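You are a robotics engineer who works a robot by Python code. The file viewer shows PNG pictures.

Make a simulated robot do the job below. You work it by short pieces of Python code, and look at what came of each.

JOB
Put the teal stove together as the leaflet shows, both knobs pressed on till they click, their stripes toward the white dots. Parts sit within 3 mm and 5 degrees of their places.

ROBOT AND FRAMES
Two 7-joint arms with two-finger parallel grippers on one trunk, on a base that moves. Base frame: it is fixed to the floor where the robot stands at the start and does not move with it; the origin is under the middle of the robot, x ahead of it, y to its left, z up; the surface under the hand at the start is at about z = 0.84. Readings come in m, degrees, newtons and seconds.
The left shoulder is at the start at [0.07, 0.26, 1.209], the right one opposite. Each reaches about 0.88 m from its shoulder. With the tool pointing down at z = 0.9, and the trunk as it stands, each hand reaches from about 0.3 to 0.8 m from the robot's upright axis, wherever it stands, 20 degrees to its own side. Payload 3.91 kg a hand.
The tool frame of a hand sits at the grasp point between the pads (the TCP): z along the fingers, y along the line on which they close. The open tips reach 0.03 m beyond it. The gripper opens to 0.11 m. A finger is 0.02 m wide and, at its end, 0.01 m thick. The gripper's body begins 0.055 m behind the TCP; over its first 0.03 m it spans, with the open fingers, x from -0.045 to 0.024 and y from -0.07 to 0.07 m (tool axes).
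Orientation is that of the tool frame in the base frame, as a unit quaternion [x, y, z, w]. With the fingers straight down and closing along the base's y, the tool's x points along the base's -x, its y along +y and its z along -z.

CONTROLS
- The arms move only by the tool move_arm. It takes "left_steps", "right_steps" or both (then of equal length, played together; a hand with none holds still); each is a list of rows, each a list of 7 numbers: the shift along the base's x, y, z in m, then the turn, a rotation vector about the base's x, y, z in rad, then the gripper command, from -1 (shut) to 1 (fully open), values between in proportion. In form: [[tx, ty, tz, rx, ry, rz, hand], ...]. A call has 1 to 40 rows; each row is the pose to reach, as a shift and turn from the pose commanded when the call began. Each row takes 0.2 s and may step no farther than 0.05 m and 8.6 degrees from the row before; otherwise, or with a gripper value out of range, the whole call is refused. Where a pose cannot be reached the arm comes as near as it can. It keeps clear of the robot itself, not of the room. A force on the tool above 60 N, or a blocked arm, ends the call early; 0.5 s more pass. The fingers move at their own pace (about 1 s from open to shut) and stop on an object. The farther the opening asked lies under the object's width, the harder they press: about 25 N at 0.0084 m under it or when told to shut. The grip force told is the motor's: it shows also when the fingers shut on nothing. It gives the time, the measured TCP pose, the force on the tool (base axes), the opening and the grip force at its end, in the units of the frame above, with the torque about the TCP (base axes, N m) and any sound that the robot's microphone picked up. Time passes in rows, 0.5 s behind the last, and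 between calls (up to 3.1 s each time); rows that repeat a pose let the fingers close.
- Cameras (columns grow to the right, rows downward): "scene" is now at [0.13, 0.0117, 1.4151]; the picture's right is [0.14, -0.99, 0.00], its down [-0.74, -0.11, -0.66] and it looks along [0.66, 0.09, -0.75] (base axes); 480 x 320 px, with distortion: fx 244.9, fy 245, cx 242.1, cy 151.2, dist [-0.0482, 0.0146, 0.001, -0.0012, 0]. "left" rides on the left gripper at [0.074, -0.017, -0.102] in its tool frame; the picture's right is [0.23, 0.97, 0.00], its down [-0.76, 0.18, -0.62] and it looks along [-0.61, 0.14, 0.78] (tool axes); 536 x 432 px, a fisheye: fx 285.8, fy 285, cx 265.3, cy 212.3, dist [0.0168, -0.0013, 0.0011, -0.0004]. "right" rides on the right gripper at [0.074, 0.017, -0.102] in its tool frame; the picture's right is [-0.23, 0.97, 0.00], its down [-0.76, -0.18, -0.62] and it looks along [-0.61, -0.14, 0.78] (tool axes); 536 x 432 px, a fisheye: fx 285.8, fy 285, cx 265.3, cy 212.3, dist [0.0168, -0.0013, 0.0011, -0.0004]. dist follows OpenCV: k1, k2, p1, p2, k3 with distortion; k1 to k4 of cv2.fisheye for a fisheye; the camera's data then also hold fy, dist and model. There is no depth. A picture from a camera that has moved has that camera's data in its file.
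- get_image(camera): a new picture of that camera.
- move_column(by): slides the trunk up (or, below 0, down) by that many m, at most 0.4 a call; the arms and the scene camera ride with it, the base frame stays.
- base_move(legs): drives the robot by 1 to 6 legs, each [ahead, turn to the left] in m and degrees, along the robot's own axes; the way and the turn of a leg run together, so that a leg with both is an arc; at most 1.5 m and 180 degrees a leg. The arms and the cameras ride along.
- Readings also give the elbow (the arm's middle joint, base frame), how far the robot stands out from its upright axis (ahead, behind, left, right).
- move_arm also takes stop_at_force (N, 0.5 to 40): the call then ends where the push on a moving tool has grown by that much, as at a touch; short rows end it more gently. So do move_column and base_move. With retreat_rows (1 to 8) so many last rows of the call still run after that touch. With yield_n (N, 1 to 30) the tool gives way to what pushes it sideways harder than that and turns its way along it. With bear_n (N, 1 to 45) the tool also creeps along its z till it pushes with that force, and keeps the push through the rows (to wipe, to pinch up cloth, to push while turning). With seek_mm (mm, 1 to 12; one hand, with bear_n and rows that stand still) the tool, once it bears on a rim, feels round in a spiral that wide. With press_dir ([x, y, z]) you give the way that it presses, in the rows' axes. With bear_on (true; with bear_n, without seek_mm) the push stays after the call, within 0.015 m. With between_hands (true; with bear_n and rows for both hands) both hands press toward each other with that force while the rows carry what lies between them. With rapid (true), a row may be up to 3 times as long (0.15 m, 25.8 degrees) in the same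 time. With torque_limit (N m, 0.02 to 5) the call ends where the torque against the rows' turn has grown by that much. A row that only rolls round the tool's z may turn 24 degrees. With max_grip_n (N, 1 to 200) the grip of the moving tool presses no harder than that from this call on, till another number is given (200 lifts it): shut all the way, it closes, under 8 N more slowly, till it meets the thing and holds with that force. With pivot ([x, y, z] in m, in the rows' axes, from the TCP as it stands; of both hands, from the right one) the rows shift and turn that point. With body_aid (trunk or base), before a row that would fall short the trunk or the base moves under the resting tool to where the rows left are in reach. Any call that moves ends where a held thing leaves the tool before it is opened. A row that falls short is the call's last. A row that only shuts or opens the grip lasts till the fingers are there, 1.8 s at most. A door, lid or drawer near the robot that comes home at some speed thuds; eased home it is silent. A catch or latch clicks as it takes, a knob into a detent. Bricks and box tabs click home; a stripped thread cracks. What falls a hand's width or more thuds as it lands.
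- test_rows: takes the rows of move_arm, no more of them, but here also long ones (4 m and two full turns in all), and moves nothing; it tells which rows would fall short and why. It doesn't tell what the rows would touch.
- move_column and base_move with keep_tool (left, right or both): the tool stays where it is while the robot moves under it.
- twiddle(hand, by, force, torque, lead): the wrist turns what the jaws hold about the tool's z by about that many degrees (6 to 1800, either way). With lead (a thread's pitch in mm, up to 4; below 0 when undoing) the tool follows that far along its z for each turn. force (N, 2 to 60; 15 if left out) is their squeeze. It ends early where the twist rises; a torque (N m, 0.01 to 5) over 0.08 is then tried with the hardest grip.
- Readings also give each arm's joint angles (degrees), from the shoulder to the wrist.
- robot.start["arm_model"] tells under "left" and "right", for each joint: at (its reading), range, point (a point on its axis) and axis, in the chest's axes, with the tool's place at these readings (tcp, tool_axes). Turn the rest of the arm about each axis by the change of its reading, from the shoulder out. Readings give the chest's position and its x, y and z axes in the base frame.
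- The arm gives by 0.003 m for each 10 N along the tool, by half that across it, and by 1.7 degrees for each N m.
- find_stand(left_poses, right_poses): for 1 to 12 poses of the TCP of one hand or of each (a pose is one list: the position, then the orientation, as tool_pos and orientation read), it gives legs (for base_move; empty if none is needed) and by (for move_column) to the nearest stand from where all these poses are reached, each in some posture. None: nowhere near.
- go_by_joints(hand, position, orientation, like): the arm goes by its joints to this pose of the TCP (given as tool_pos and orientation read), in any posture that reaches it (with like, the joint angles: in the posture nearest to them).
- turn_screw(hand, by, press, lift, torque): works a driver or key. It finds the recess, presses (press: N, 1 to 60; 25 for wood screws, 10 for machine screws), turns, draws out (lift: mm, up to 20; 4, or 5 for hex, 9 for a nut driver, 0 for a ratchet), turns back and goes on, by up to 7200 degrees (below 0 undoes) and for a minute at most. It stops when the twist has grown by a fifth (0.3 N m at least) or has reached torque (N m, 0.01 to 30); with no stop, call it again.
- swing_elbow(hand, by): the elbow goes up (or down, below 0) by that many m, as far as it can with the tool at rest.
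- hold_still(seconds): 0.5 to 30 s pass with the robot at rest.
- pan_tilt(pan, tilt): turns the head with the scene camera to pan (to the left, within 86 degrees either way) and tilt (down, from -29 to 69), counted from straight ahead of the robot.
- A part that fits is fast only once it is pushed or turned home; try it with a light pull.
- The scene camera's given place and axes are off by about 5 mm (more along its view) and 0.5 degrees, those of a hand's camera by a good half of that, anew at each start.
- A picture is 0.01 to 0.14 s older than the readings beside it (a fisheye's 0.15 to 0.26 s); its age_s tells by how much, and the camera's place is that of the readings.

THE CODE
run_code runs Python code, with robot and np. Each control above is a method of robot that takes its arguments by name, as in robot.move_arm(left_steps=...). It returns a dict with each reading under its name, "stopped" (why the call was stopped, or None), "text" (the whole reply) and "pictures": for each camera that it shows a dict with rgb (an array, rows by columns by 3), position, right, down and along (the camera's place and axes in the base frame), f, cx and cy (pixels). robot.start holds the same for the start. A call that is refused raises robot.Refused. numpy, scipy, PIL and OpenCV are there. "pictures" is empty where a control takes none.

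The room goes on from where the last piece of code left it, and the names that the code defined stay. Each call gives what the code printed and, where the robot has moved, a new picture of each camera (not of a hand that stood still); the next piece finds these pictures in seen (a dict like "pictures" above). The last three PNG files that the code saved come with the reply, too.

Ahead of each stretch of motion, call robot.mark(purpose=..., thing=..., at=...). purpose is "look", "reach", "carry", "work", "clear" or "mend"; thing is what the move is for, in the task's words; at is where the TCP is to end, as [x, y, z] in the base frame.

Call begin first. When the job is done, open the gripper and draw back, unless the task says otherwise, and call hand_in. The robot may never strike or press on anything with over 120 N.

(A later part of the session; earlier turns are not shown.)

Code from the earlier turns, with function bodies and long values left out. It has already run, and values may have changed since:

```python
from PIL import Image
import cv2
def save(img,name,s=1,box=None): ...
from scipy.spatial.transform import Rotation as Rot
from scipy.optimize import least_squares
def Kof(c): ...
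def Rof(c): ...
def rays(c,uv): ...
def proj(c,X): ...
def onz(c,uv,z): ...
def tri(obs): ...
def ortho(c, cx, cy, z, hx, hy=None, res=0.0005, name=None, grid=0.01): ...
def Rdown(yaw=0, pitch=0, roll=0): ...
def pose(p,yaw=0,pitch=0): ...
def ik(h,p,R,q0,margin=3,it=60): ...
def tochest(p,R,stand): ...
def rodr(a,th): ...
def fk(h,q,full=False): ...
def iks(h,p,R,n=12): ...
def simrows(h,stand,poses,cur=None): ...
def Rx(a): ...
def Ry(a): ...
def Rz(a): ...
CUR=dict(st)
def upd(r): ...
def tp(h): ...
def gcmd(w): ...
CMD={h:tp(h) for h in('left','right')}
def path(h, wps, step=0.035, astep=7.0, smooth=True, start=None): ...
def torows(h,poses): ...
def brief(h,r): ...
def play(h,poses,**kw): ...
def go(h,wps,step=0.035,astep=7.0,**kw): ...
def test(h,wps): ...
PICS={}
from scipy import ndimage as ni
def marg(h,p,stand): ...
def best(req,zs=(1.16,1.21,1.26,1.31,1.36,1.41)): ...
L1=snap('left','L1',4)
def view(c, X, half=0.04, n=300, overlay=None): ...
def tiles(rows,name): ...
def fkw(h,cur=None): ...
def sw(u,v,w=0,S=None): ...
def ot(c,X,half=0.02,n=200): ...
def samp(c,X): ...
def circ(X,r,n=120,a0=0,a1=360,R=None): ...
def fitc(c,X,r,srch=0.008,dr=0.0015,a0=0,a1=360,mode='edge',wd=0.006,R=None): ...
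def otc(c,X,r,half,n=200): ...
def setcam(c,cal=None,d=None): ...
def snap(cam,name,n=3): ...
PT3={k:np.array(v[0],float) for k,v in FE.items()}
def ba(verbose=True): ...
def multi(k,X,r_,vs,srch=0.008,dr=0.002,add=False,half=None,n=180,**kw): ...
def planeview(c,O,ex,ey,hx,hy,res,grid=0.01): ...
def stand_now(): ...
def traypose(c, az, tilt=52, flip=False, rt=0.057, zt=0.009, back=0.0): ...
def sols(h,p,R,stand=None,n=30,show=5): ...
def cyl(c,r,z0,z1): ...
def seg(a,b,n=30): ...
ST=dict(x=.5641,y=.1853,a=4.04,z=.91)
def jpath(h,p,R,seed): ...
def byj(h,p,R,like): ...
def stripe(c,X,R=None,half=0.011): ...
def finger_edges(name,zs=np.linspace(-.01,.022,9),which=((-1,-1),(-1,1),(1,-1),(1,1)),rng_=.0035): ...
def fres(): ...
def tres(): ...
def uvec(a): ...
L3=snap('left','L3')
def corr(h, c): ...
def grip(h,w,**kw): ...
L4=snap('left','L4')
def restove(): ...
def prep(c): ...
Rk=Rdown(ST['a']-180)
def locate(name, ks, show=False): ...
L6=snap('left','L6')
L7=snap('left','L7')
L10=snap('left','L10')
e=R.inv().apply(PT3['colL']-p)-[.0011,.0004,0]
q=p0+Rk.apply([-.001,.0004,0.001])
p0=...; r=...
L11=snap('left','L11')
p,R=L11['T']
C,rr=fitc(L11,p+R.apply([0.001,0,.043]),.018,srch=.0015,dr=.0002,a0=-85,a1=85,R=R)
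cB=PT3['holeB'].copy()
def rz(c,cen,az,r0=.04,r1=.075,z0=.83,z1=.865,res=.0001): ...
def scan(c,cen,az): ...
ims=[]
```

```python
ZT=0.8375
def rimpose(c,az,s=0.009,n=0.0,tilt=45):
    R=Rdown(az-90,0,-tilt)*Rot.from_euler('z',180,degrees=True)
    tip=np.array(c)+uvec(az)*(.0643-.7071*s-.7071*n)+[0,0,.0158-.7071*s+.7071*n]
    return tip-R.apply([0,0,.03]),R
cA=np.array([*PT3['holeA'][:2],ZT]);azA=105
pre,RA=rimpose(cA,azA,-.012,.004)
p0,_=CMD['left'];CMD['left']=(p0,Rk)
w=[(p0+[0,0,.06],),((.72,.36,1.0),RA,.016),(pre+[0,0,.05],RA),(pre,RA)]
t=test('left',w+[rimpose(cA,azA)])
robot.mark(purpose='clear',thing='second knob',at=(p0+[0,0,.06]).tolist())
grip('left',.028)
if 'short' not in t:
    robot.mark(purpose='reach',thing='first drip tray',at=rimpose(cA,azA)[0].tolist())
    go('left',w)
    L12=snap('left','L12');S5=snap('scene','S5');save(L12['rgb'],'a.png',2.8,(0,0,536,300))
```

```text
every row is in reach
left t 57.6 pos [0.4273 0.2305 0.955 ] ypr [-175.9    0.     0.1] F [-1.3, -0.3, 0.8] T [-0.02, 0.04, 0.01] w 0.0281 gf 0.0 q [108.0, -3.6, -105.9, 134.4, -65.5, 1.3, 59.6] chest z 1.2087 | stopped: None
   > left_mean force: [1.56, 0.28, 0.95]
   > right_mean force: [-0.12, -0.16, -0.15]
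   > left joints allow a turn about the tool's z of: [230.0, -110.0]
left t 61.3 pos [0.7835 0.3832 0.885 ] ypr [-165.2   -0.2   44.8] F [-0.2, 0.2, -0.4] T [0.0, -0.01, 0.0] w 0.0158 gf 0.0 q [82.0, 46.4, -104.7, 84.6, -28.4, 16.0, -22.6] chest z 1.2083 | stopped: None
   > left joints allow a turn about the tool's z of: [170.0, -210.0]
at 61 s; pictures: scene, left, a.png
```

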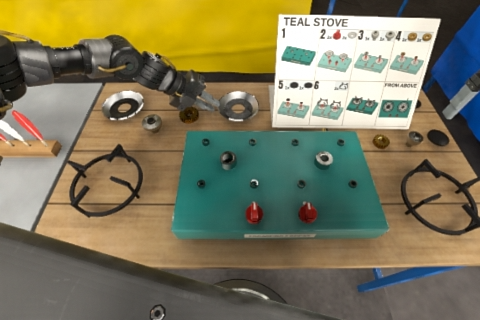

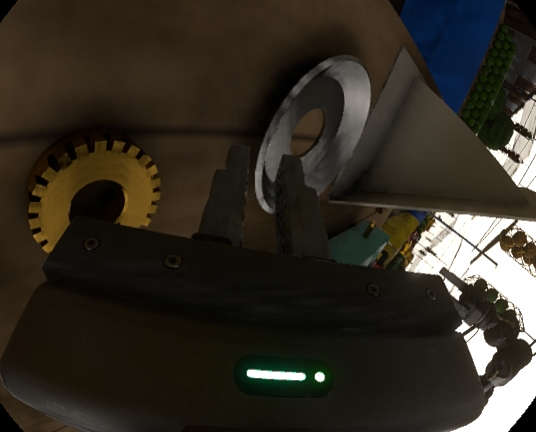

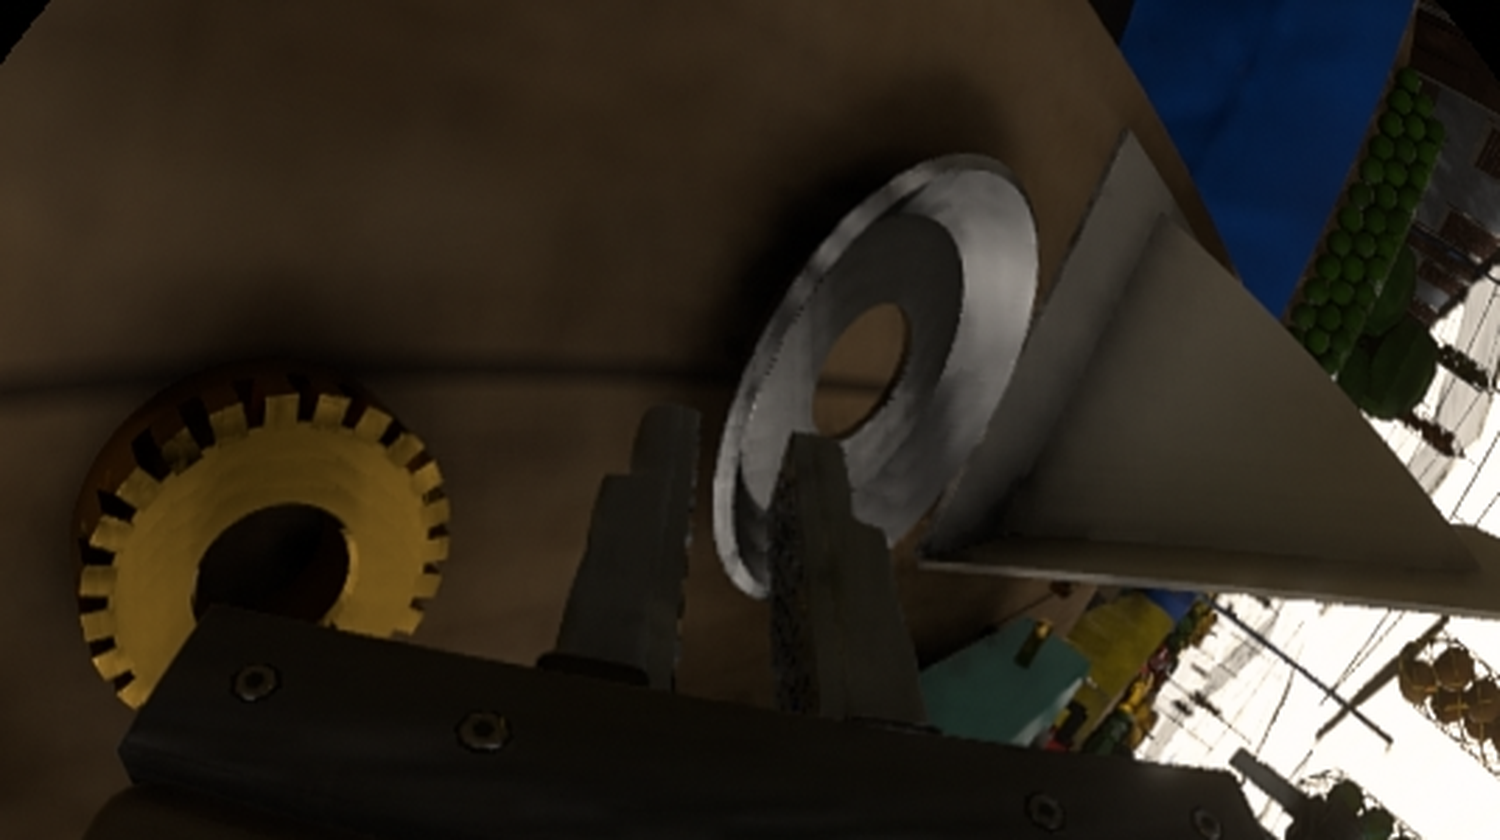

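```python
def bright(c,g=0.6):
    d=dict(c);d['rgb']=(255*(np.asarray(c['rgb'])/255.)**g).astype(np.uint8);d.pop('_f',None);return d
def sampuv(c,uv):
    if '_f' not in c: samp(c,[c['position']+c['along']])
    co=[(uv[:,1]+.5)*4-.5,(uv[:,0]+.5)*4-.5]
    return np.stack([ni.map_coordinates(c['_f'][...,k],co,order=1,mode='nearest') for k in range(3)],1)
def handmask(c):
    m=np.zeros(c['rgb'].shape[:2],np.uint8)
    if c['cam']=='scene': return m
    p,R=c['T'];g=c['w']/2
    bx=[((-.024,.024),(-.056,.056),(-.1,-.054))]
    for s in(-1,1): bx+=[((-.0105,.0105),(s*g,s*(g+.0105)),(-.05,.0305)),((-.0105,.0105),(s*g,s*(g+.016)),(-.06,.003))]
    for X,Y,Z in bx:
        pts=np.array([[x,y,z] for x in np.linspace(*X,5) for y in np.linspace(*Y,7) for z in np.linspace(*Z,5)])
        cv2.fillConvexPoly(m,cv2.convexHull(proj(c,p+R.apply(pts)).round().astype(np.int32)),1)
    return cv2.dilate(m,np.ones((3,3),np.uint8))
def edgefit(cams,model,x0,sig,ranges=(6,4,2,1.5),mask=True,thr=4):
    # model(x, cam index) -> list of curves (n,3); moves x till they lie on picture edges
    x=np.array(x0,float);x0=x.copy();sig=np.array(sig,float);Ms=[handmask(c) if mask else np.zeros(c['rgb'].shape[:2],np.uint8) for c in cams]
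    for rg in ranges:
        data=[]
        for ci,c in enumerate(cams):
            cur=model(x,ci);uv=[proj(c,k) for k in cur];tn=np.concatenate([np.gradient(u,axis=0) for u in uv]);uv=np.concatenate(uv)
            nn=np.c_[tn[:,1],-tn[:,0]];nn/=np.linalg.norm(nn,axis=1,keepdims=True)+1e-12
            H_,W_=Ms[ci].shape;ok=(uv[:,0]>3)&(uv[:,0]<W_-4)&(uv[:,1]>3)&(uv[:,1]<H_-4)
            ok&=Ms[ci][np.clip(uv[:,1].round().astype(int),0,H_-1),np.clip(uv[:,0].round().astype(int),0,W_-1)]==0
            ts=np.arange(-rg,rg+.01,.125);pp=uv[:,None]+ts[None,:,None]*nn[:,None]
            d=(sampuv(c,(pp+.5*nn[:,None]).reshape(-1,2))-sampuv(c,(pp-.5*nn[:,None]).reshape(-1,2)))
            G=np.linalg.norm(np.c_[d.mean(1),1.5*(d[:,0]-d[:,1]),1.5*(d[:,0]-d[:,2])],axis=1).reshape(len(uv),-1)
            pk=np.zeros_like(G,bool);pk[:,1:-1]=(G[:,1:-1]>=G[:,:-2])&(G[:,1:-1]>=G[:,2:])
            sc=np.sqrt(G)*pk*np.exp(-.5*(ts/rg)**2);j=sc.argmax(1);ar=np.arange(len(uv));ok&=(G[ar,j]>thr)&pk[ar,j]
            data.append((ok,pp[ar,j],nn))
        def f(x,raw=False):
            r=[]
            for ci,(c,(ok,e,nn)) in enumerate(zip(cams,data)):
                r.append((((proj(c,np.concatenate(model(x,ci)))-e)*nn).sum(1))[ok])
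            r=np.concatenate(r)
            if raw: return r
            k=max(.4,rg/4);return np.r_[np.sign(r)*np.sqrt(np.log1p((r/k)**2))*k,(x-x0)/sig]
        x=least_squares(f,x,x_scale=sig,max_nfev=15).x
    r=f(x,True);print('  fit n',len(r),'median px',np.median(abs(r)).round(2))
    return x
def overlay(c,curves,name=None,s=4,pad=25):
    uv=proj(c,np.concatenate(curves));H_,W_=c['rgb'].shape[:2]
    a=np.maximum(uv.min(0)-pad,0).astype(int);b=np.minimum(uv.max(0)+pad,[W_,H_]).astype(int)
    im=cv2.resize(np.asarray(c['rgb'])[a[1]:b[1],a[0]:b[0]],None,fx=s,fy=s,interpolation=cv2.INTER_CUBIC)
    for u in (uv-a+.5)*s-.5: cv2.circle(im,(int(round(u[0])),int(round(u[1]))),1,(255,0,255),-1)
    if name: Image.fromarray(im).save(name)
    return im
TRAY=[(.0204,.0015),(.046,.0015),(.0625,.0175),(.066,.014)]
def traycurves(cen,R,c,prof=None):
    prof=prof or TRAY;R=R or Rot.identity();d=R.inv().apply(c['position']-cen);az=np.degrees(np.arctan2(d[1],d[0]));az=round(az/10)*10
    up=R.apply([0,0,1])
    return [circ(cen+up*prof[0][1],prof[0][0],30,az-90,az+90,R),circ(cen,prof[0][0],30,az+90,az+270,R),circ(cen+up*prof[1][1],prof[1][0],70,az+60,az+300,R),circ(cen+up*prof[2][1],prof[2][0],120,R=R),circ(cen+up*prof[3][1],prof[3][0],60,az-90,az+90,R)]
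B12=bright(L12);cams=[L3,L4,L1,B12];cB=np.array([*PT3['holeB'][:2],ZT])
def mdl(x,i):
    prof=[(x[0],.0015),(x[1],x[2]),(x[3],x[4]),(x[5],x[6])]
    return traycurves((cB if i<3 else cA)+x[7+3*i:10+3*i],None,cams[i],prof)
x=edgefit(cams,mdl,[.0204,.046,.0015,.0625,.0175,.066,.014]+[0]*12,[.0005,.001,.0005,.001,.001,.001,.001]+[.001,.001,.0003]*3+[.003]*3,ranges=(4,3,2,1.5,1))
print(x)
tiles([[overlay(L4,mdl(x,1)),]],'b.png');overlay(B12,mdl(x,3),'a.png',5)
```

```text
fit n 1004 median px 0.13
[ 0.0204  0.0461  0.002   0.0626  0.0176  0.0662  0.0151  0.0003  0.      0.0001  0.0002  0.0002  0.0001  0.0001  0.0001 -0.      0.0003 -0.0019  0.002 ]
at 61 s; pictures: b.png, a.png
```

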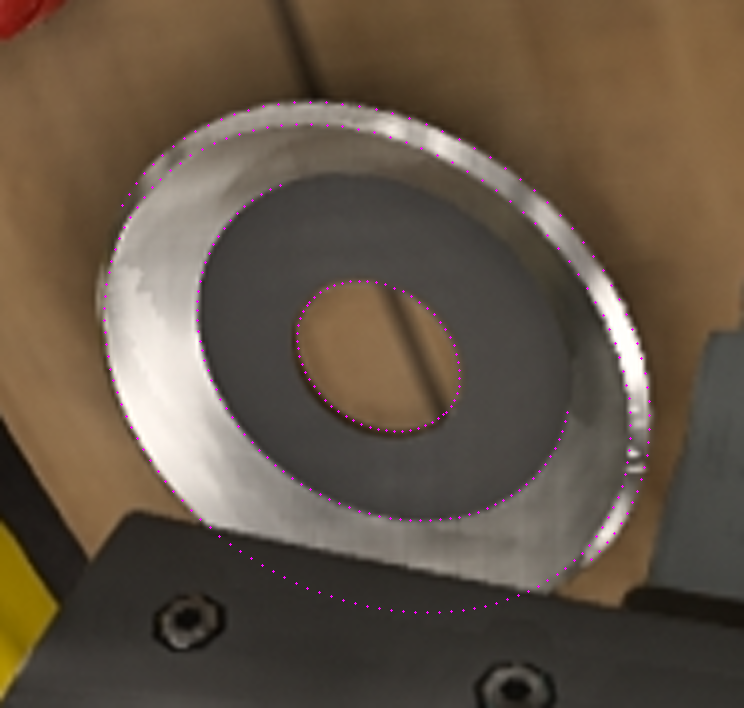

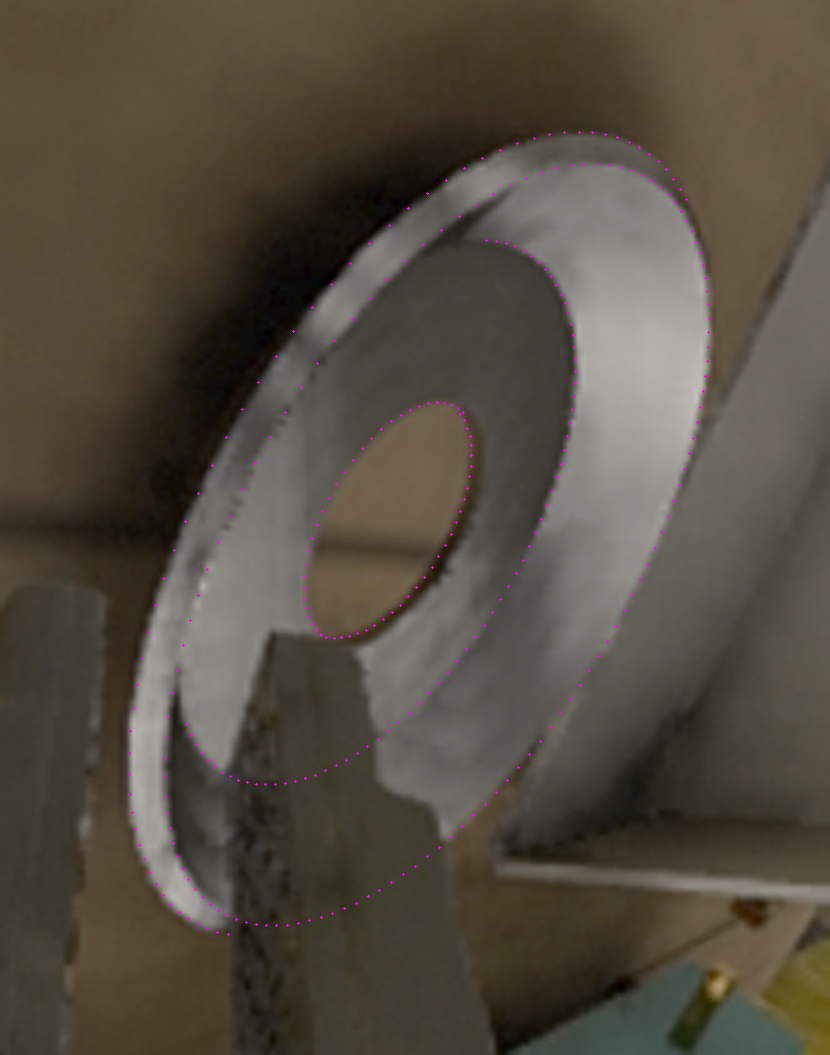

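```python
TRAY=[(.0204,.0018),(.0461,.002),(.0626,.0176),(.0662,.0151)]
cAc=cA+x[-3:]+corr('left',L12);print(cAc)
r=go('left',[rimpose(cAc,azA,-.004,.0046),rimpose(cAc,azA,.0095,.0046)],step=.004,stop_at_force=3)
def fittray(name,cen,Rg=None,tilt=False,ranges=(6,4,2,1.5,1)):
    c=bright(PICS[name]);Rg=Rg or Rot.identity()
    m=lambda x,i: traycurves(cen+x[:3],Rot.from_rotvec(x[3:])*Rg,c)
    x=edgefit([c],m,np.zeros(6),[.005]*3+([.1,.1,1e-4] if tilt else [1e-4]*3),ranges=ranges)
    overlay(c,m(x,0),'a.png',4);return cen+x[:3],Rot.from_rotvec(x[3:])*Rg
def rim_in_tool(name,cen,Rt,az):
    p,R=PICS[name]['T']
    for r_,h in TRAY[2:]: print('rim edge in tool',R.inv().apply(cen+Rt.apply(uvec(az)*r_+[0,0,h])-p))
    print('outer tip corner over base',(p+R.apply([0,-CUR['left_gripper_width']/2-.0095,.03]))[2]-cen[2])
L13=snap('left','L13');cen,Rt=fittray('L13',cAc);print(cen);rim_in_tool('L13',cen,Rt,azA)
```

```text
[0.8084 0.2938 0.8403]
left t 63.5 pos [0.7878 0.3674 0.8747] ypr [-165.2   -0.2   44.8] F [0.6, -0.2, 1.1] T [0.01, -0.03, -0.04] w 0.0158 gf 0.1 q [80.8, 43.8, -104.3, 82.4, -27.7, 15.4, -22.4] chest z 1.2082 | stopped: stopped in row 7 (left hand): the force on the tool changed by as much as was asked; the commanded pose now lies on the row's line, as far along as the tool got
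   > left joints allow a turn about the tool's z of: [170.0, -220.0]
   > stopped in row 7 (left hand): the force on the tool changed by as much as was asked; the commanded pose now lies on the row's line, as far along as the tool got
  fit n 236 median px 0.24
[0.8075 0.2938 0.8404]
rim edge in tool [-0.0004 -0.0022  0.0214]
rim edge in tool [-0.0004 -0.0065  0.0206]
outer tip corner over base 0.0008020586700241417
at 63 s; pictures: scene, left, a.png
```

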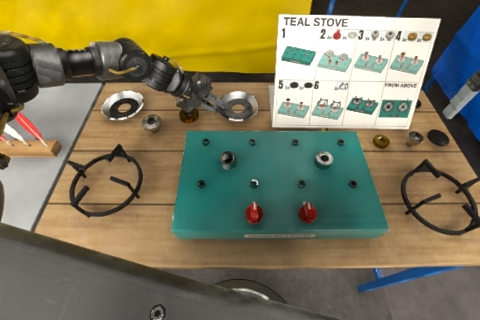

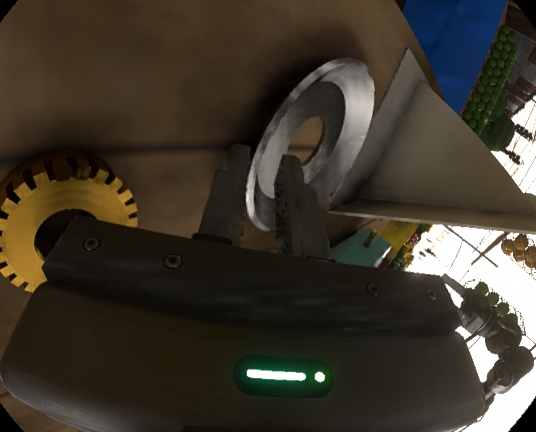

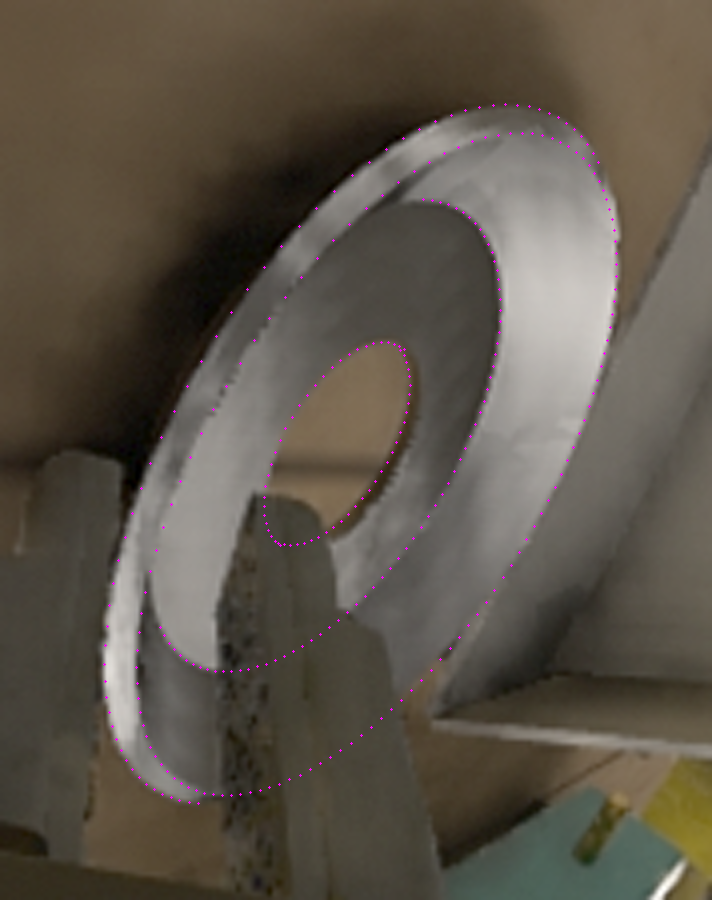

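```python
p0,_=CMD['left'];CMD['left']=(p0,RA)
grip('left',0)
robot.mark(purpose='carry',thing='first drip tray',at=rimpose(sw(0,-.1125),azA)[0].tolist())
go('left',[(p0+[0,0,.04],)],step=.012)
L14=snap('left','L14');cen2,Rt=fittray('L14',cen+[0,0,.042]-uvec(azA)*.003,tilt=True,ranges=(10,8,6,4,2,1.5,1));print(cen2,Rt.as_rotvec(degrees=True));rim_in_tool('L14',cen2,Rt,azA)
```

```text
left t 64.0 pos [0.7879 0.3674 0.8746] ypr [-165.1   -0.    45. ] F [-0.1, 0.1, 0.7] T [-0.1, 0.02, 0.01] w 0.0031 gf 25.3 q [80.8, 43.8, -104.3, 82.4, -27.7, 15.5, -22.4] chest z 1.2082 | stopped: None
   > left_mean force: [0.49, 0.36, 0.34]
   > right_mean force: [-0.01, -0.2, 0.51]
   > left joints allow a turn about the tool's z of: [170.0, -220.0]
left t 65.3 pos [0.7875 0.3666 0.9141] ypr [-165.1   -0.2   44.8] F [0.5, -0.3, -0.7] T [0.06, 0.0, -0.01] w 0.0028 gf 25.1 q [84.8, 45.4, -102.8, 86.0, -31.7, 15.1, -20.0] chest z 1.2082 | stopped: None
   > left joints allow a turn about the tool's z of: [170.0, -210.0]
  fit n 201 median px 0.15
[0.8072 0.2917 0.8795] [ 2.5657 -0.3198  0.    ]
rim edge in tool [-0.0012  0.0011  0.022 ]
rim edge in tool [-0.0012 -0.0032  0.0211]
outer tip corner over base 0.00609632030756635
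at 65 s; pictures: scene, left, a.png
```

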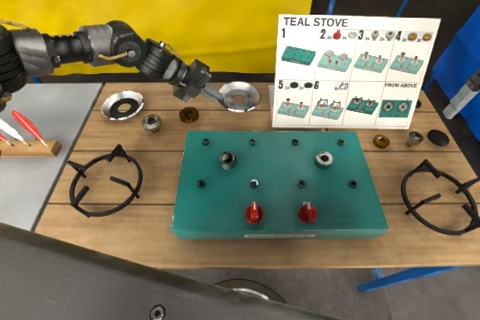

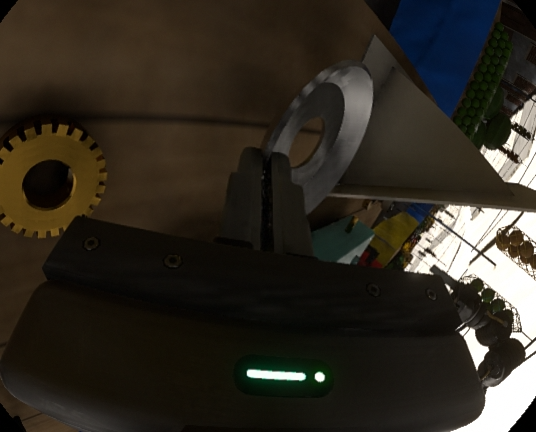

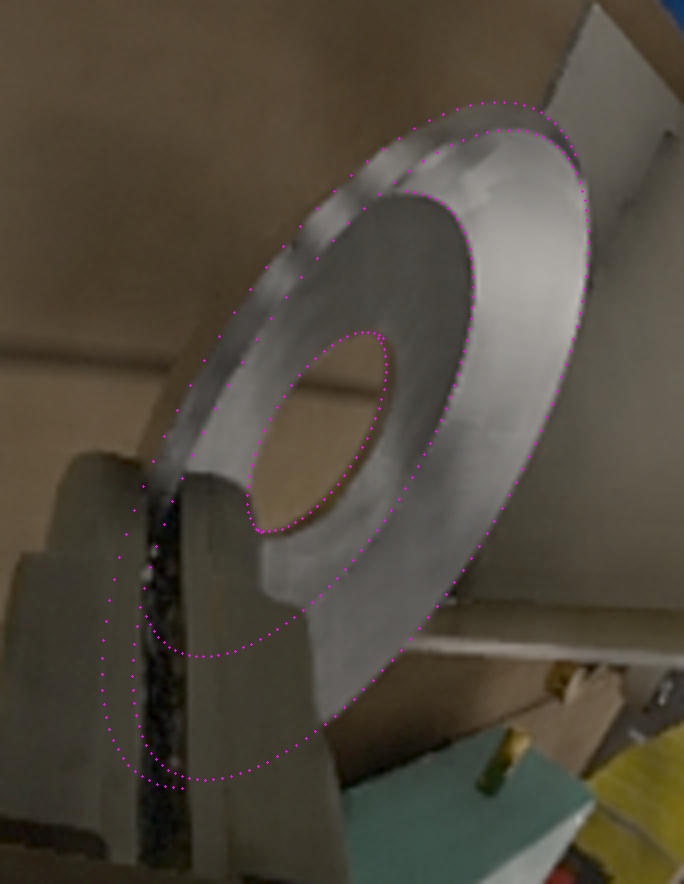

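```python
p,R=L14['T'];tin=R.inv().apply(cen2-p);tRin=R.inv()*Rt;print(tin)
RA2=rimpose(cA,azA,tilt=46.5)[1]
def hold(cen,R,tin): return (np.array(cen)-R.apply(tin),R)
bR=np.array([*PT3['sockR'][:2],ST['z']]);bL=np.array([*PT3['sockL'][:2],ST['z']])
w=[hold((.785,.30,.955),RA2,tin),hold((.64,.23,.975),RA2,tin),hold(bR+[.005,.015,.05],RA2,tin),hold(bR+[0,0,.03],RA2,tin)]
t=test('left',w+[hold(bR,RA2,tin)])
if 'short' not in t:
    go('left',w,step=.025)
    L15=snap('left','L15');S6=snap('scene','S6');p,R=L15['T']
    cen3,Rt=fittray('L15',p+R.apply(tin),R*tRin,tilt=True);print(cen3,Rt.as_rotvec(degrees=True),R.inv().apply(cen3-p))
    save(bright(L15)['rgb'],'b.png',2.8,(0,0,536,300));tiles([[view(S6,bR+[0,0,.03],.08,800)]],'c.png')
```

```text
[-0.0009  0.0308  0.0799]
every row is in reach
left t 69.4 pos [0.5543 0.1524 0.9712] ypr [-165.3    0.1   46.6] F [0.1, -0.5, -0.4] T [0.05, 0.04, 0.0] w 0.0028 gf 24.7 q [88.9, 23.0, -99.9, 126.7, -40.0, -31.6, 22.8] chest z 1.2065 | stopped: None
   > left joints allow a turn about the tool's z of: [190.0, -150.0]
  fit n 202 median px 0.24
[0.5736 0.0748 0.938 ] [ 1.1234 -0.4985 -0.1362] [-0.0008  0.0304  0.0799]
at 69 s; pictures: scene, left, a.png, b.png, c.png
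```

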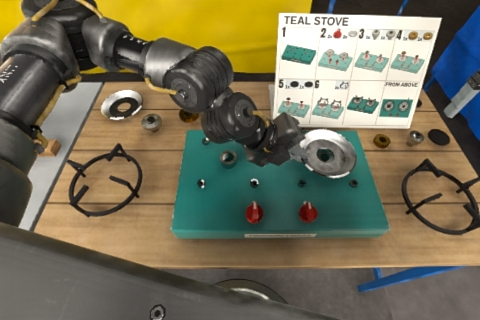

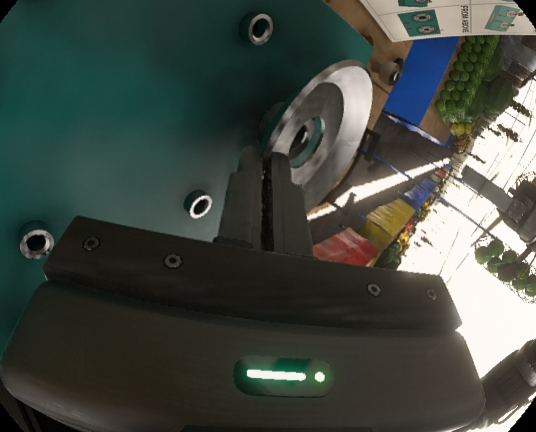

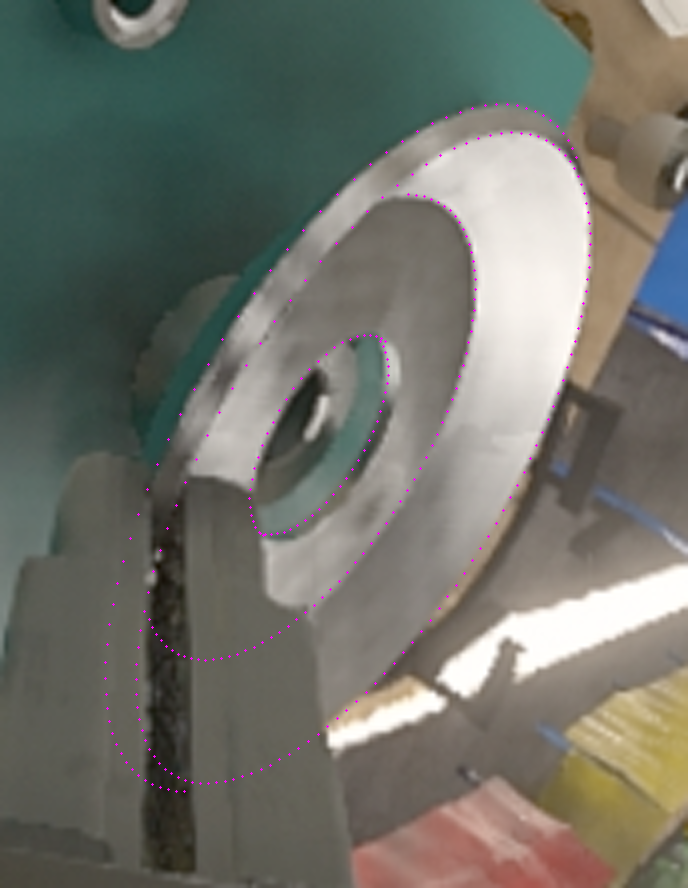

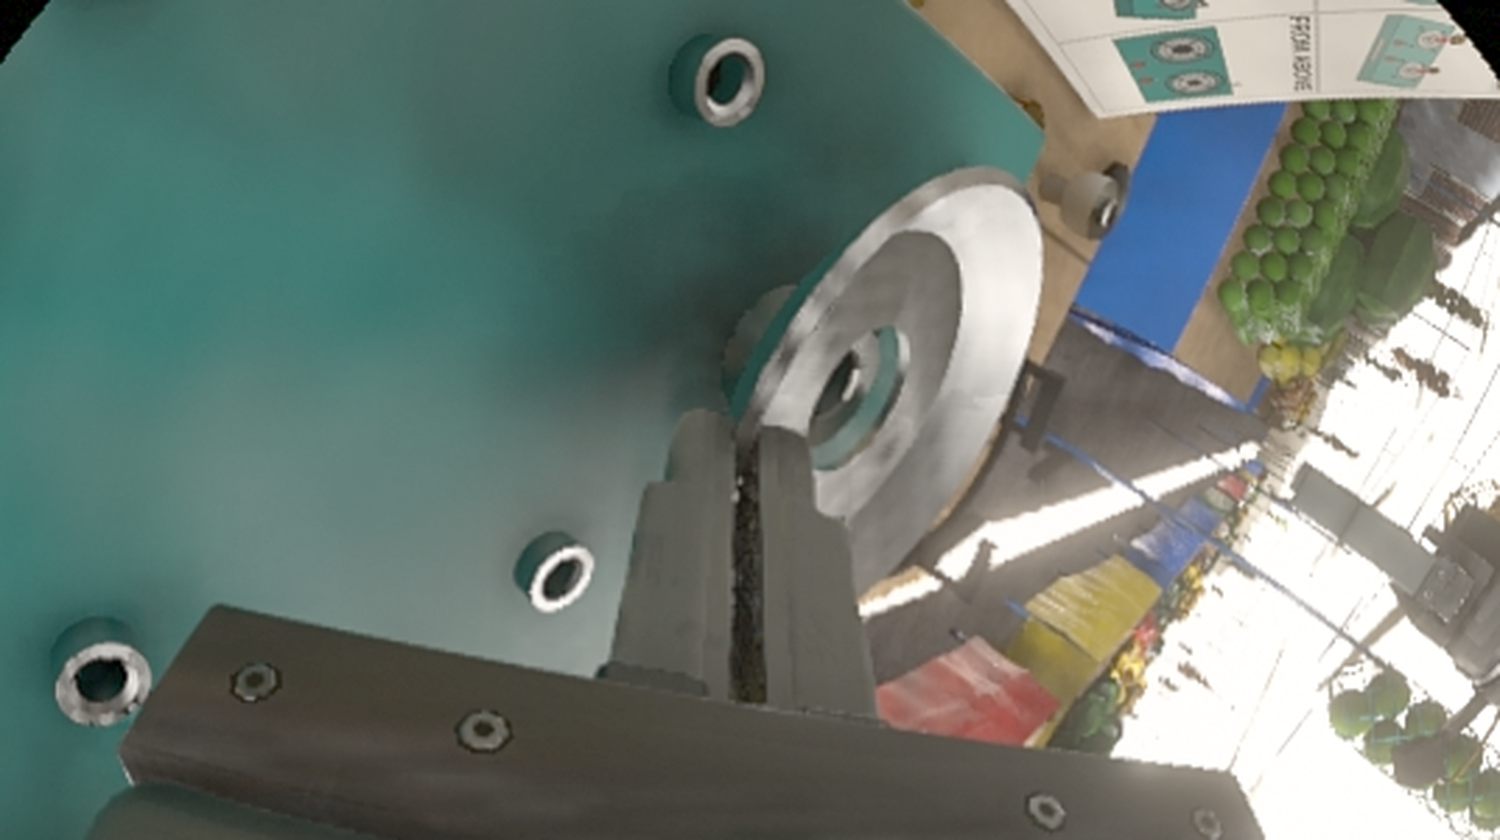

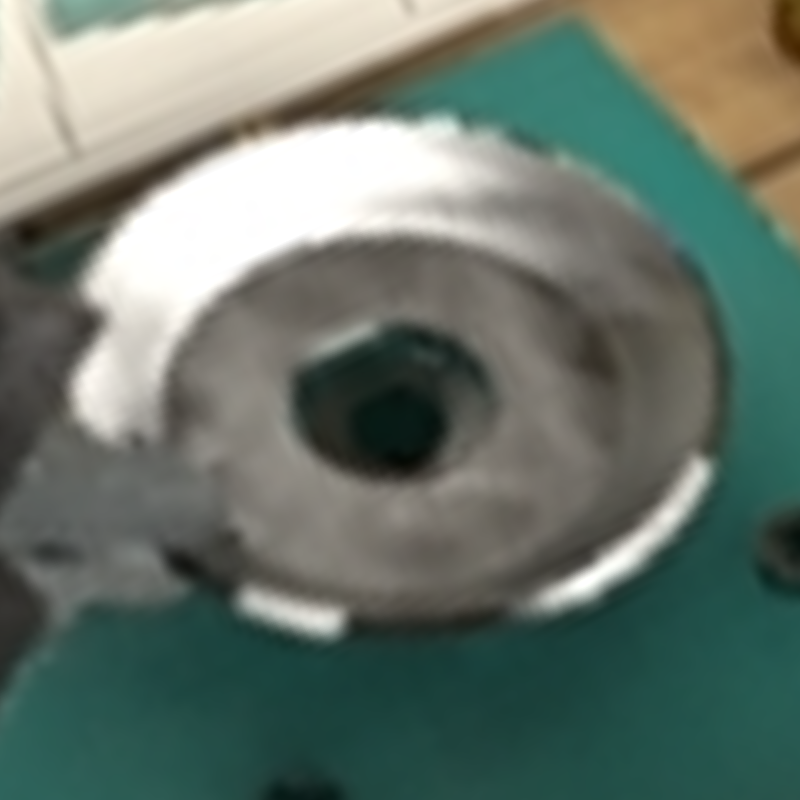

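```python
VB=np.linalg.norm(PT3['sockL']-PT3['sockR'])/2;print(VB)
SK=dict(a=.0587,h=.007,ro=.0085,ri=.0052,u=0.)
def skcurves(c,which,off=np.zeros(3),K=None,yaw=0):
    K=K or SK;out=[]
    for b,su,sv in which:
        X=sw(K['u']+su*K['a'],b*VB+sv*K['a'],0)+off;d=c['position']-X;az=round(np.degrees(np.arctan2(d[1],d[0]))/10)*10
        out+=[circ(X+[0,0,K['h']],K['ro'],36),circ(X+[0,0,K['h']],K['ri'],28)]
        if np.hypot(d[0],d[1])>.4*d[2]: out.append(circ(X,K['ro'],14,az-70,az+70))
    return out
cams=[L6,L7,L10,L11];W=[[(1,-1,-1),(-1,-1,1),(-1,-1,-1)]]*2+[[(1,-1,1),(1,-1,-1),(-1,-1,1)]]*2
m=lambda x,i: skcurves(cams[i],W[i],K=dict(a=x[0],h=x[1],ro=x[2],ri=x[3],u=x[4]))
x=edgefit(cams,m,[.0587,.007,.0085,.0052,0],[.002]*5,ranges=(3,2,1.5,1));print(x);SK=dict(a=x[0],h=x[1],ro=x[2],ri=x[3],u=x[4])
overlay(L11,m(x,3),'a.png',3)
def post(c,b,off):
    X=sw(0,b*VB,0)+off;d=c['position']-X;az=round(np.degrees(np.arctan2(d[1],d[0]))/10)*10
    return [circ(X+[0,0,.0215],.0192,30,az+130,az+230),circ(X,.0192,30,az-50,az+50)]
m=lambda x,i: skcurves(L15,[(1,-1,-1),(-1,-1,1),(-1,1,1)],x)+post(L15,-1,x)
x=edgefit([L15],m,[0,0,0],[.004]*3,ranges=(4,3,2,1.5,1));print('stove offset',x);overlay(bright(L15),m(x,0),'b.png',4)
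print('tray to post',bR+x-cen3)
```

```text
0.11250840815240953
  fit n 667 median px 0.28
[0.0589 0.0076 0.0091 0.005  0.    ]
  fit n 237 median px 0.25
stove offset [-0.0002 -0.0012  0.0013]
tray to post [ 0.     -0.0018 -0.0292]
at 69 s; pictures: a.png, b.png
```

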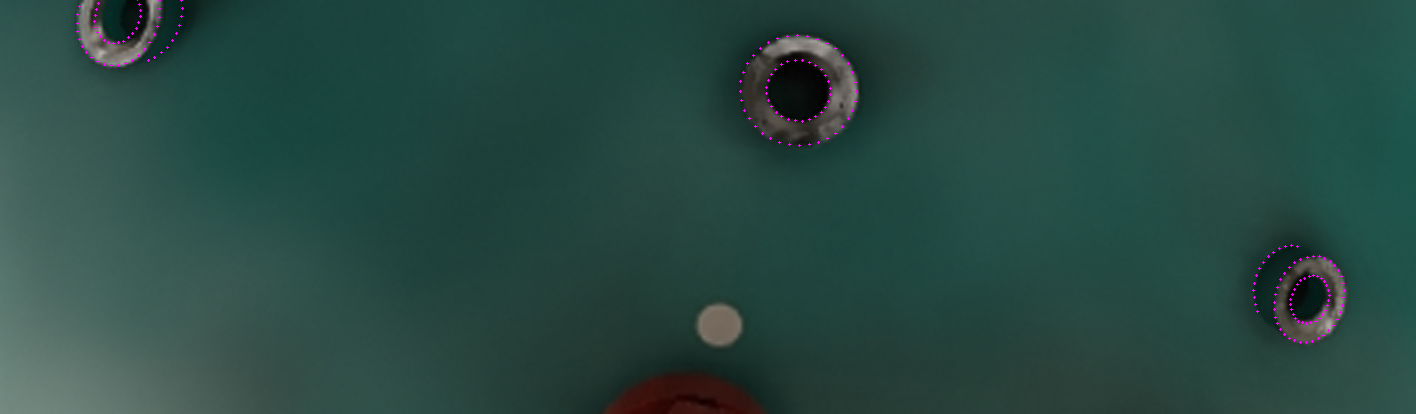

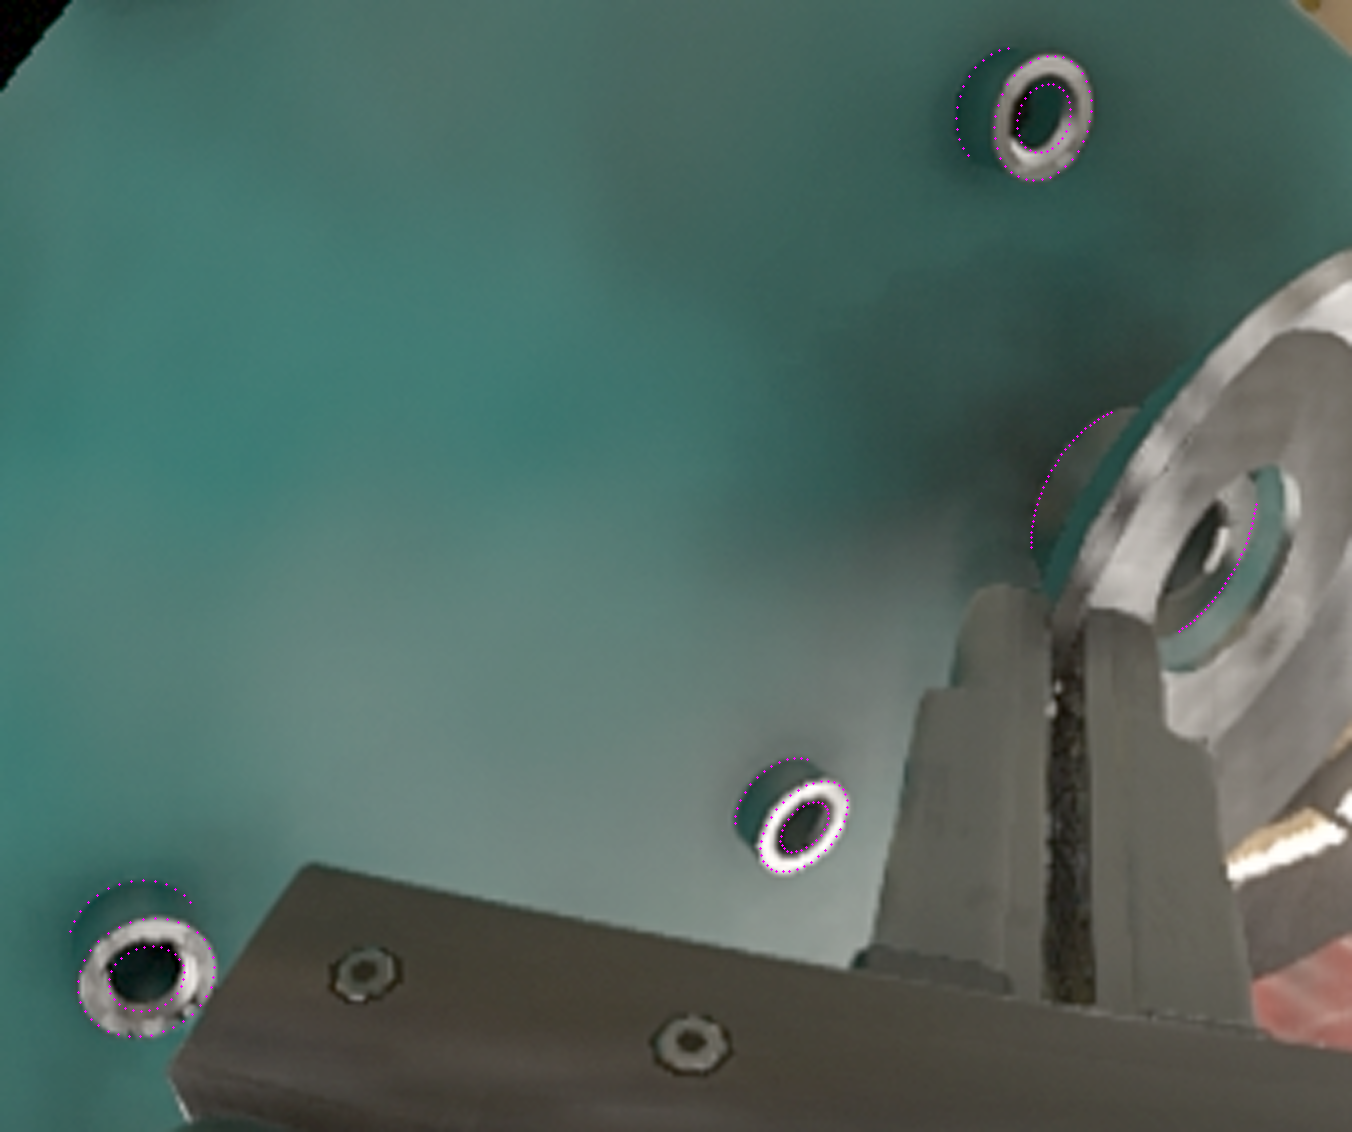

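```python
p0,_=CMD['left'];q=p0+[0,-.0018,-.003];zend=p0[2]-.0282
r=go('left',[(q,),(q-[0,0,.010],)],step=.003,stop_at_force=3)
def checktray(name,b,which):
    c=snap('left',name);p,R=c['T']
    cen,Rt=fittray(name,p+R.apply(tin),R*tRin,tilt=True);print(cen,Rt.as_rotvec(degrees=True),R.inv().apply(cen-p))
    m=lambda x,i: skcurves(c,which,x)+post(c,b,x)[:1]
    x=edgefit([bright(c)],m,[0,0,0],[.004]*3,ranges=(4,3,2,1.5,1));print('stove offset',x,'tray to post',sw(0,b*VB)+x-cen);overlay(bright(c),m(x,0),'b.png',3)
    return sw(0,b*VB)+x-cen
e=checktray('L16',-1,[(1,-1,-1),(-1,-1,1),(-1,1,1)])
```

```text
left t 71.0 pos [0.5549 0.1488 0.9569] ypr [-165.3    0.1   46.6] F [-0.1, 0.4, -0.4] T [-0.01, 0.0, -0.03] w 0.0028 gf 24.8 q [86.6, 23.0, -100.2, 125.6, -38.7, -32.5, 20.1] chest z 1.2053 | stopped: None
   > left joints allow a turn about the tool's z of: [190.0, -150.0]
  fit n 196 median px 0.22
[0.5735 0.0719 0.9242] [ 1.1408 -0.123  -0.1556] [-0.0009  0.0307  0.0806]
  fit n 148 median px 0.31
stove offset [-0.0007 -0.002   0.0012] tray to post [-0.0003  0.0003 -0.0155]
at 71 s; pictures: scene, left, a.png, b.png
```

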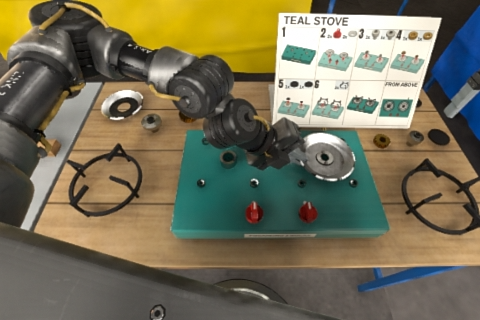

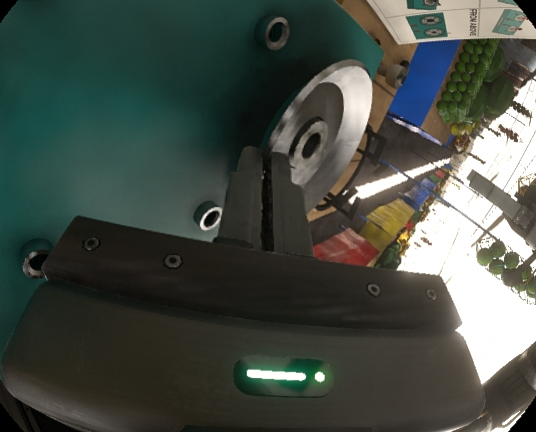

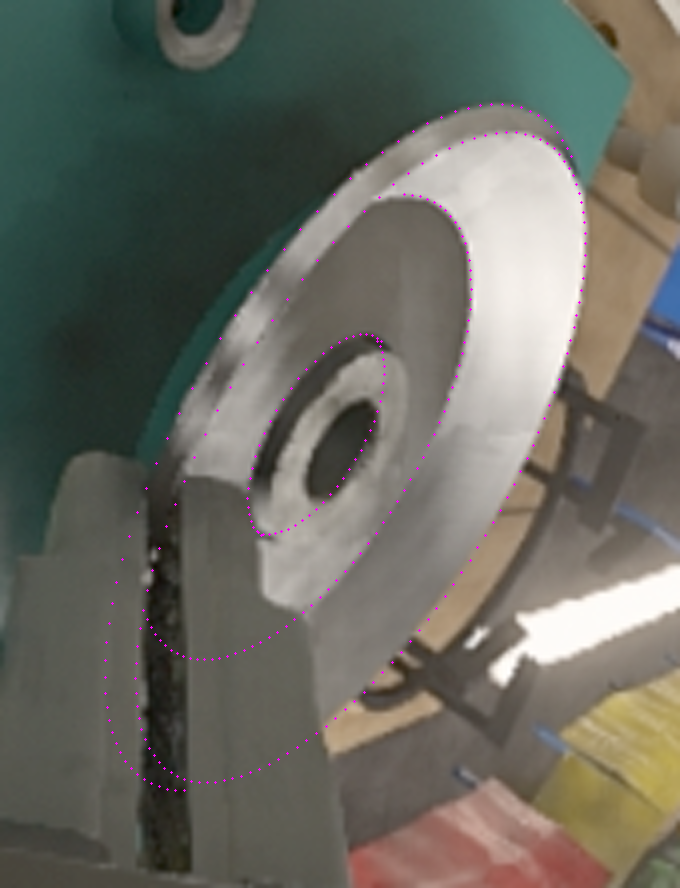

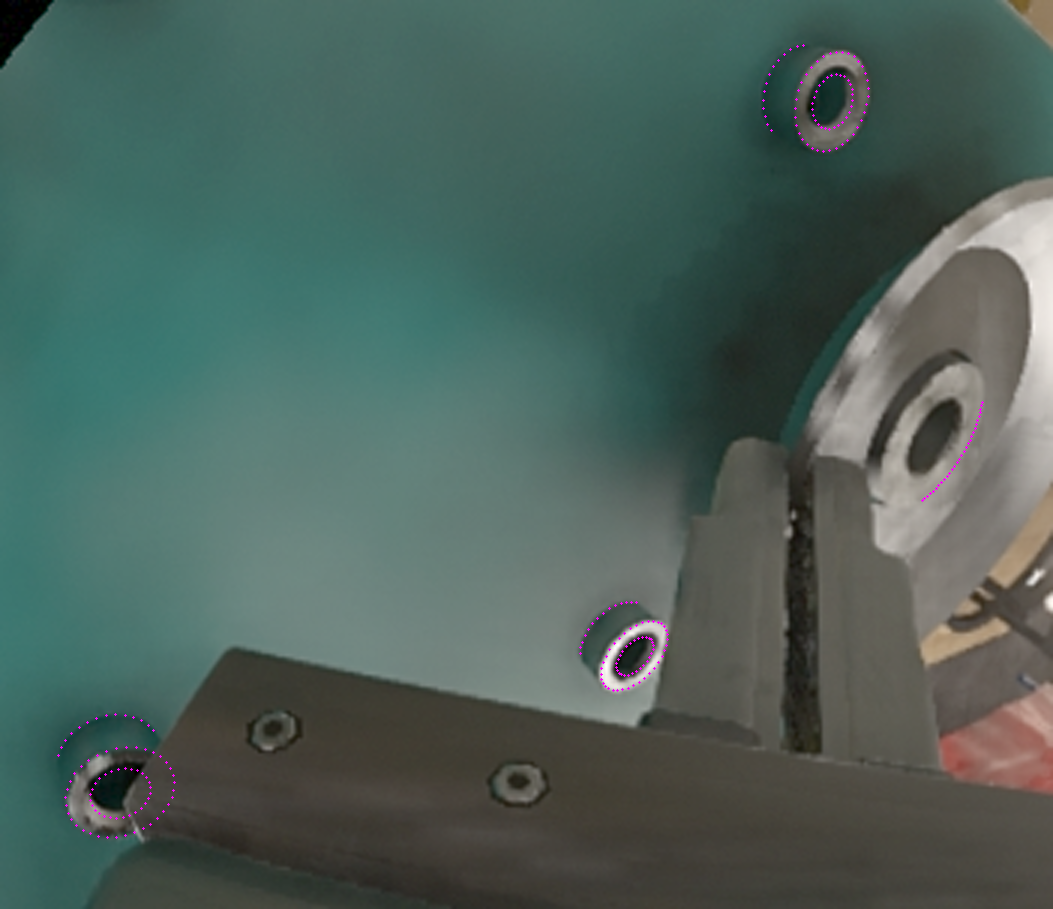

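```python
p0,_=CMD['left']
r=go('left',[(p0+[-.0003,.0003,-.0152],)],step=.004,stop_at_force=3)
p0,_=CMD['left'];CMD['left']=(p0,RA2)
back=p0-RA2.apply([0,0,.035])
robot.mark(purpose='clear',thing='first drip tray',at=back.tolist())
grip('left',.013)
go('left',[(back,)],step=.015)
azB=183;pre,RB=rimpose(cB,azB,-.012,.004)
w=[(back+[0,.05,.04],),((.63,.48,1.01),rimpose(cB,155)[1],.016),(pre+[-.01,-.01,.07],RB),(pre,RB)]
t=test('left',w+[rimpose(cB,azB)])
print(sols('left',*rimpose(cB,azB)))
S7=snap('scene','S7');cen,Rt=fittray('S7',bR,tilt=True,ranges=(2,1.5,1));print(cen-bR,Rt.as_rotvec(degrees=True))
```

```text
left t 72.4 pos [0.5523 0.1496 0.9427] ypr [-165.4    0.    46.7] F [-1.0, 0.2, 1.9] T [-0.1, 0.06, -0.01] w 0.0028 gf 25.3 q [83.9, 23.4, -100.6, 124.5, -36.8, -33.5, 16.5] chest z 1.2053 | stopped: None
   > left joints allow a turn about the tool's z of: [190.0, -160.0]
left t 73.3 pos [0.5538 0.1472 0.9424] ypr [-165.4    0.1   46.8] F [-0.3, -1.0, 3.2] T [-0.11, 0.02, 0.01] w 0.0121 gf 0.1 q [83.9, 23.3, -100.5, 124.5, -36.9, -33.6, 16.6] chest z 1.2053 | stopped: None
   > left_mean force: [0.09, -0.86, 2.82]
   > right_mean force: [0.04, 0.07, -0.03]
   > left joints allow a turn about the tool's z of: [190.0, -160.0]
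left t 74.5 pos [0.5468 0.1739 0.9674] ypr [-165.1    0.    46.5] F [-0.1, -0.8, -0.9] T [0.01, 0.01, 0.03] w 0.0126 gf 0.1 q [87.9, 26.4, -101.1, 130.0, -38.6, -33.1, 20.9] chest z 1.2096 | stopped: None
   > left joints allow a turn about the tool's z of: [190.0, -150.0]
left hand would fall short: row 2 (row 2: joint 3, 4 at its end (1 is at the shoulder); short by 0.11 m and 22.0 degrees; another posture of the arm reaches the last pose; with body_aid the robot looks for a place from which the rows are in reach)
[[102, 74, -142, 115, -11, -42, 28], [75, 78, -108, 114, -19, -42, 23], [48, 79, -75, 114, -24, -43, 20], [18, 74, -36, 114, -33, -44, 15], [3, 62, -8, 113, -46, -47, 8], [-63, 125, 3, 115, 8, -41, 40], [2, 54, 3, 113, -55, -49, 2], [7, 32, 26, 111, -76, -58, -11], [28, -9, 48, 114, 40, -90, -169], [35, -15, 68, 115, -9, -89, -140], [47, -12, 93, 112, -70, -91, -103], [81, -4, 108, 110, 81, -60, 83], [105, 17, 144, 113, 49, -48, 64]]
  fit n 272 median px 0.26
[-0.0012 -0.0004  0.0021] [ 0.013 -0.167  0.   ]
at 75 s; pictures: scene, left, a.png
```

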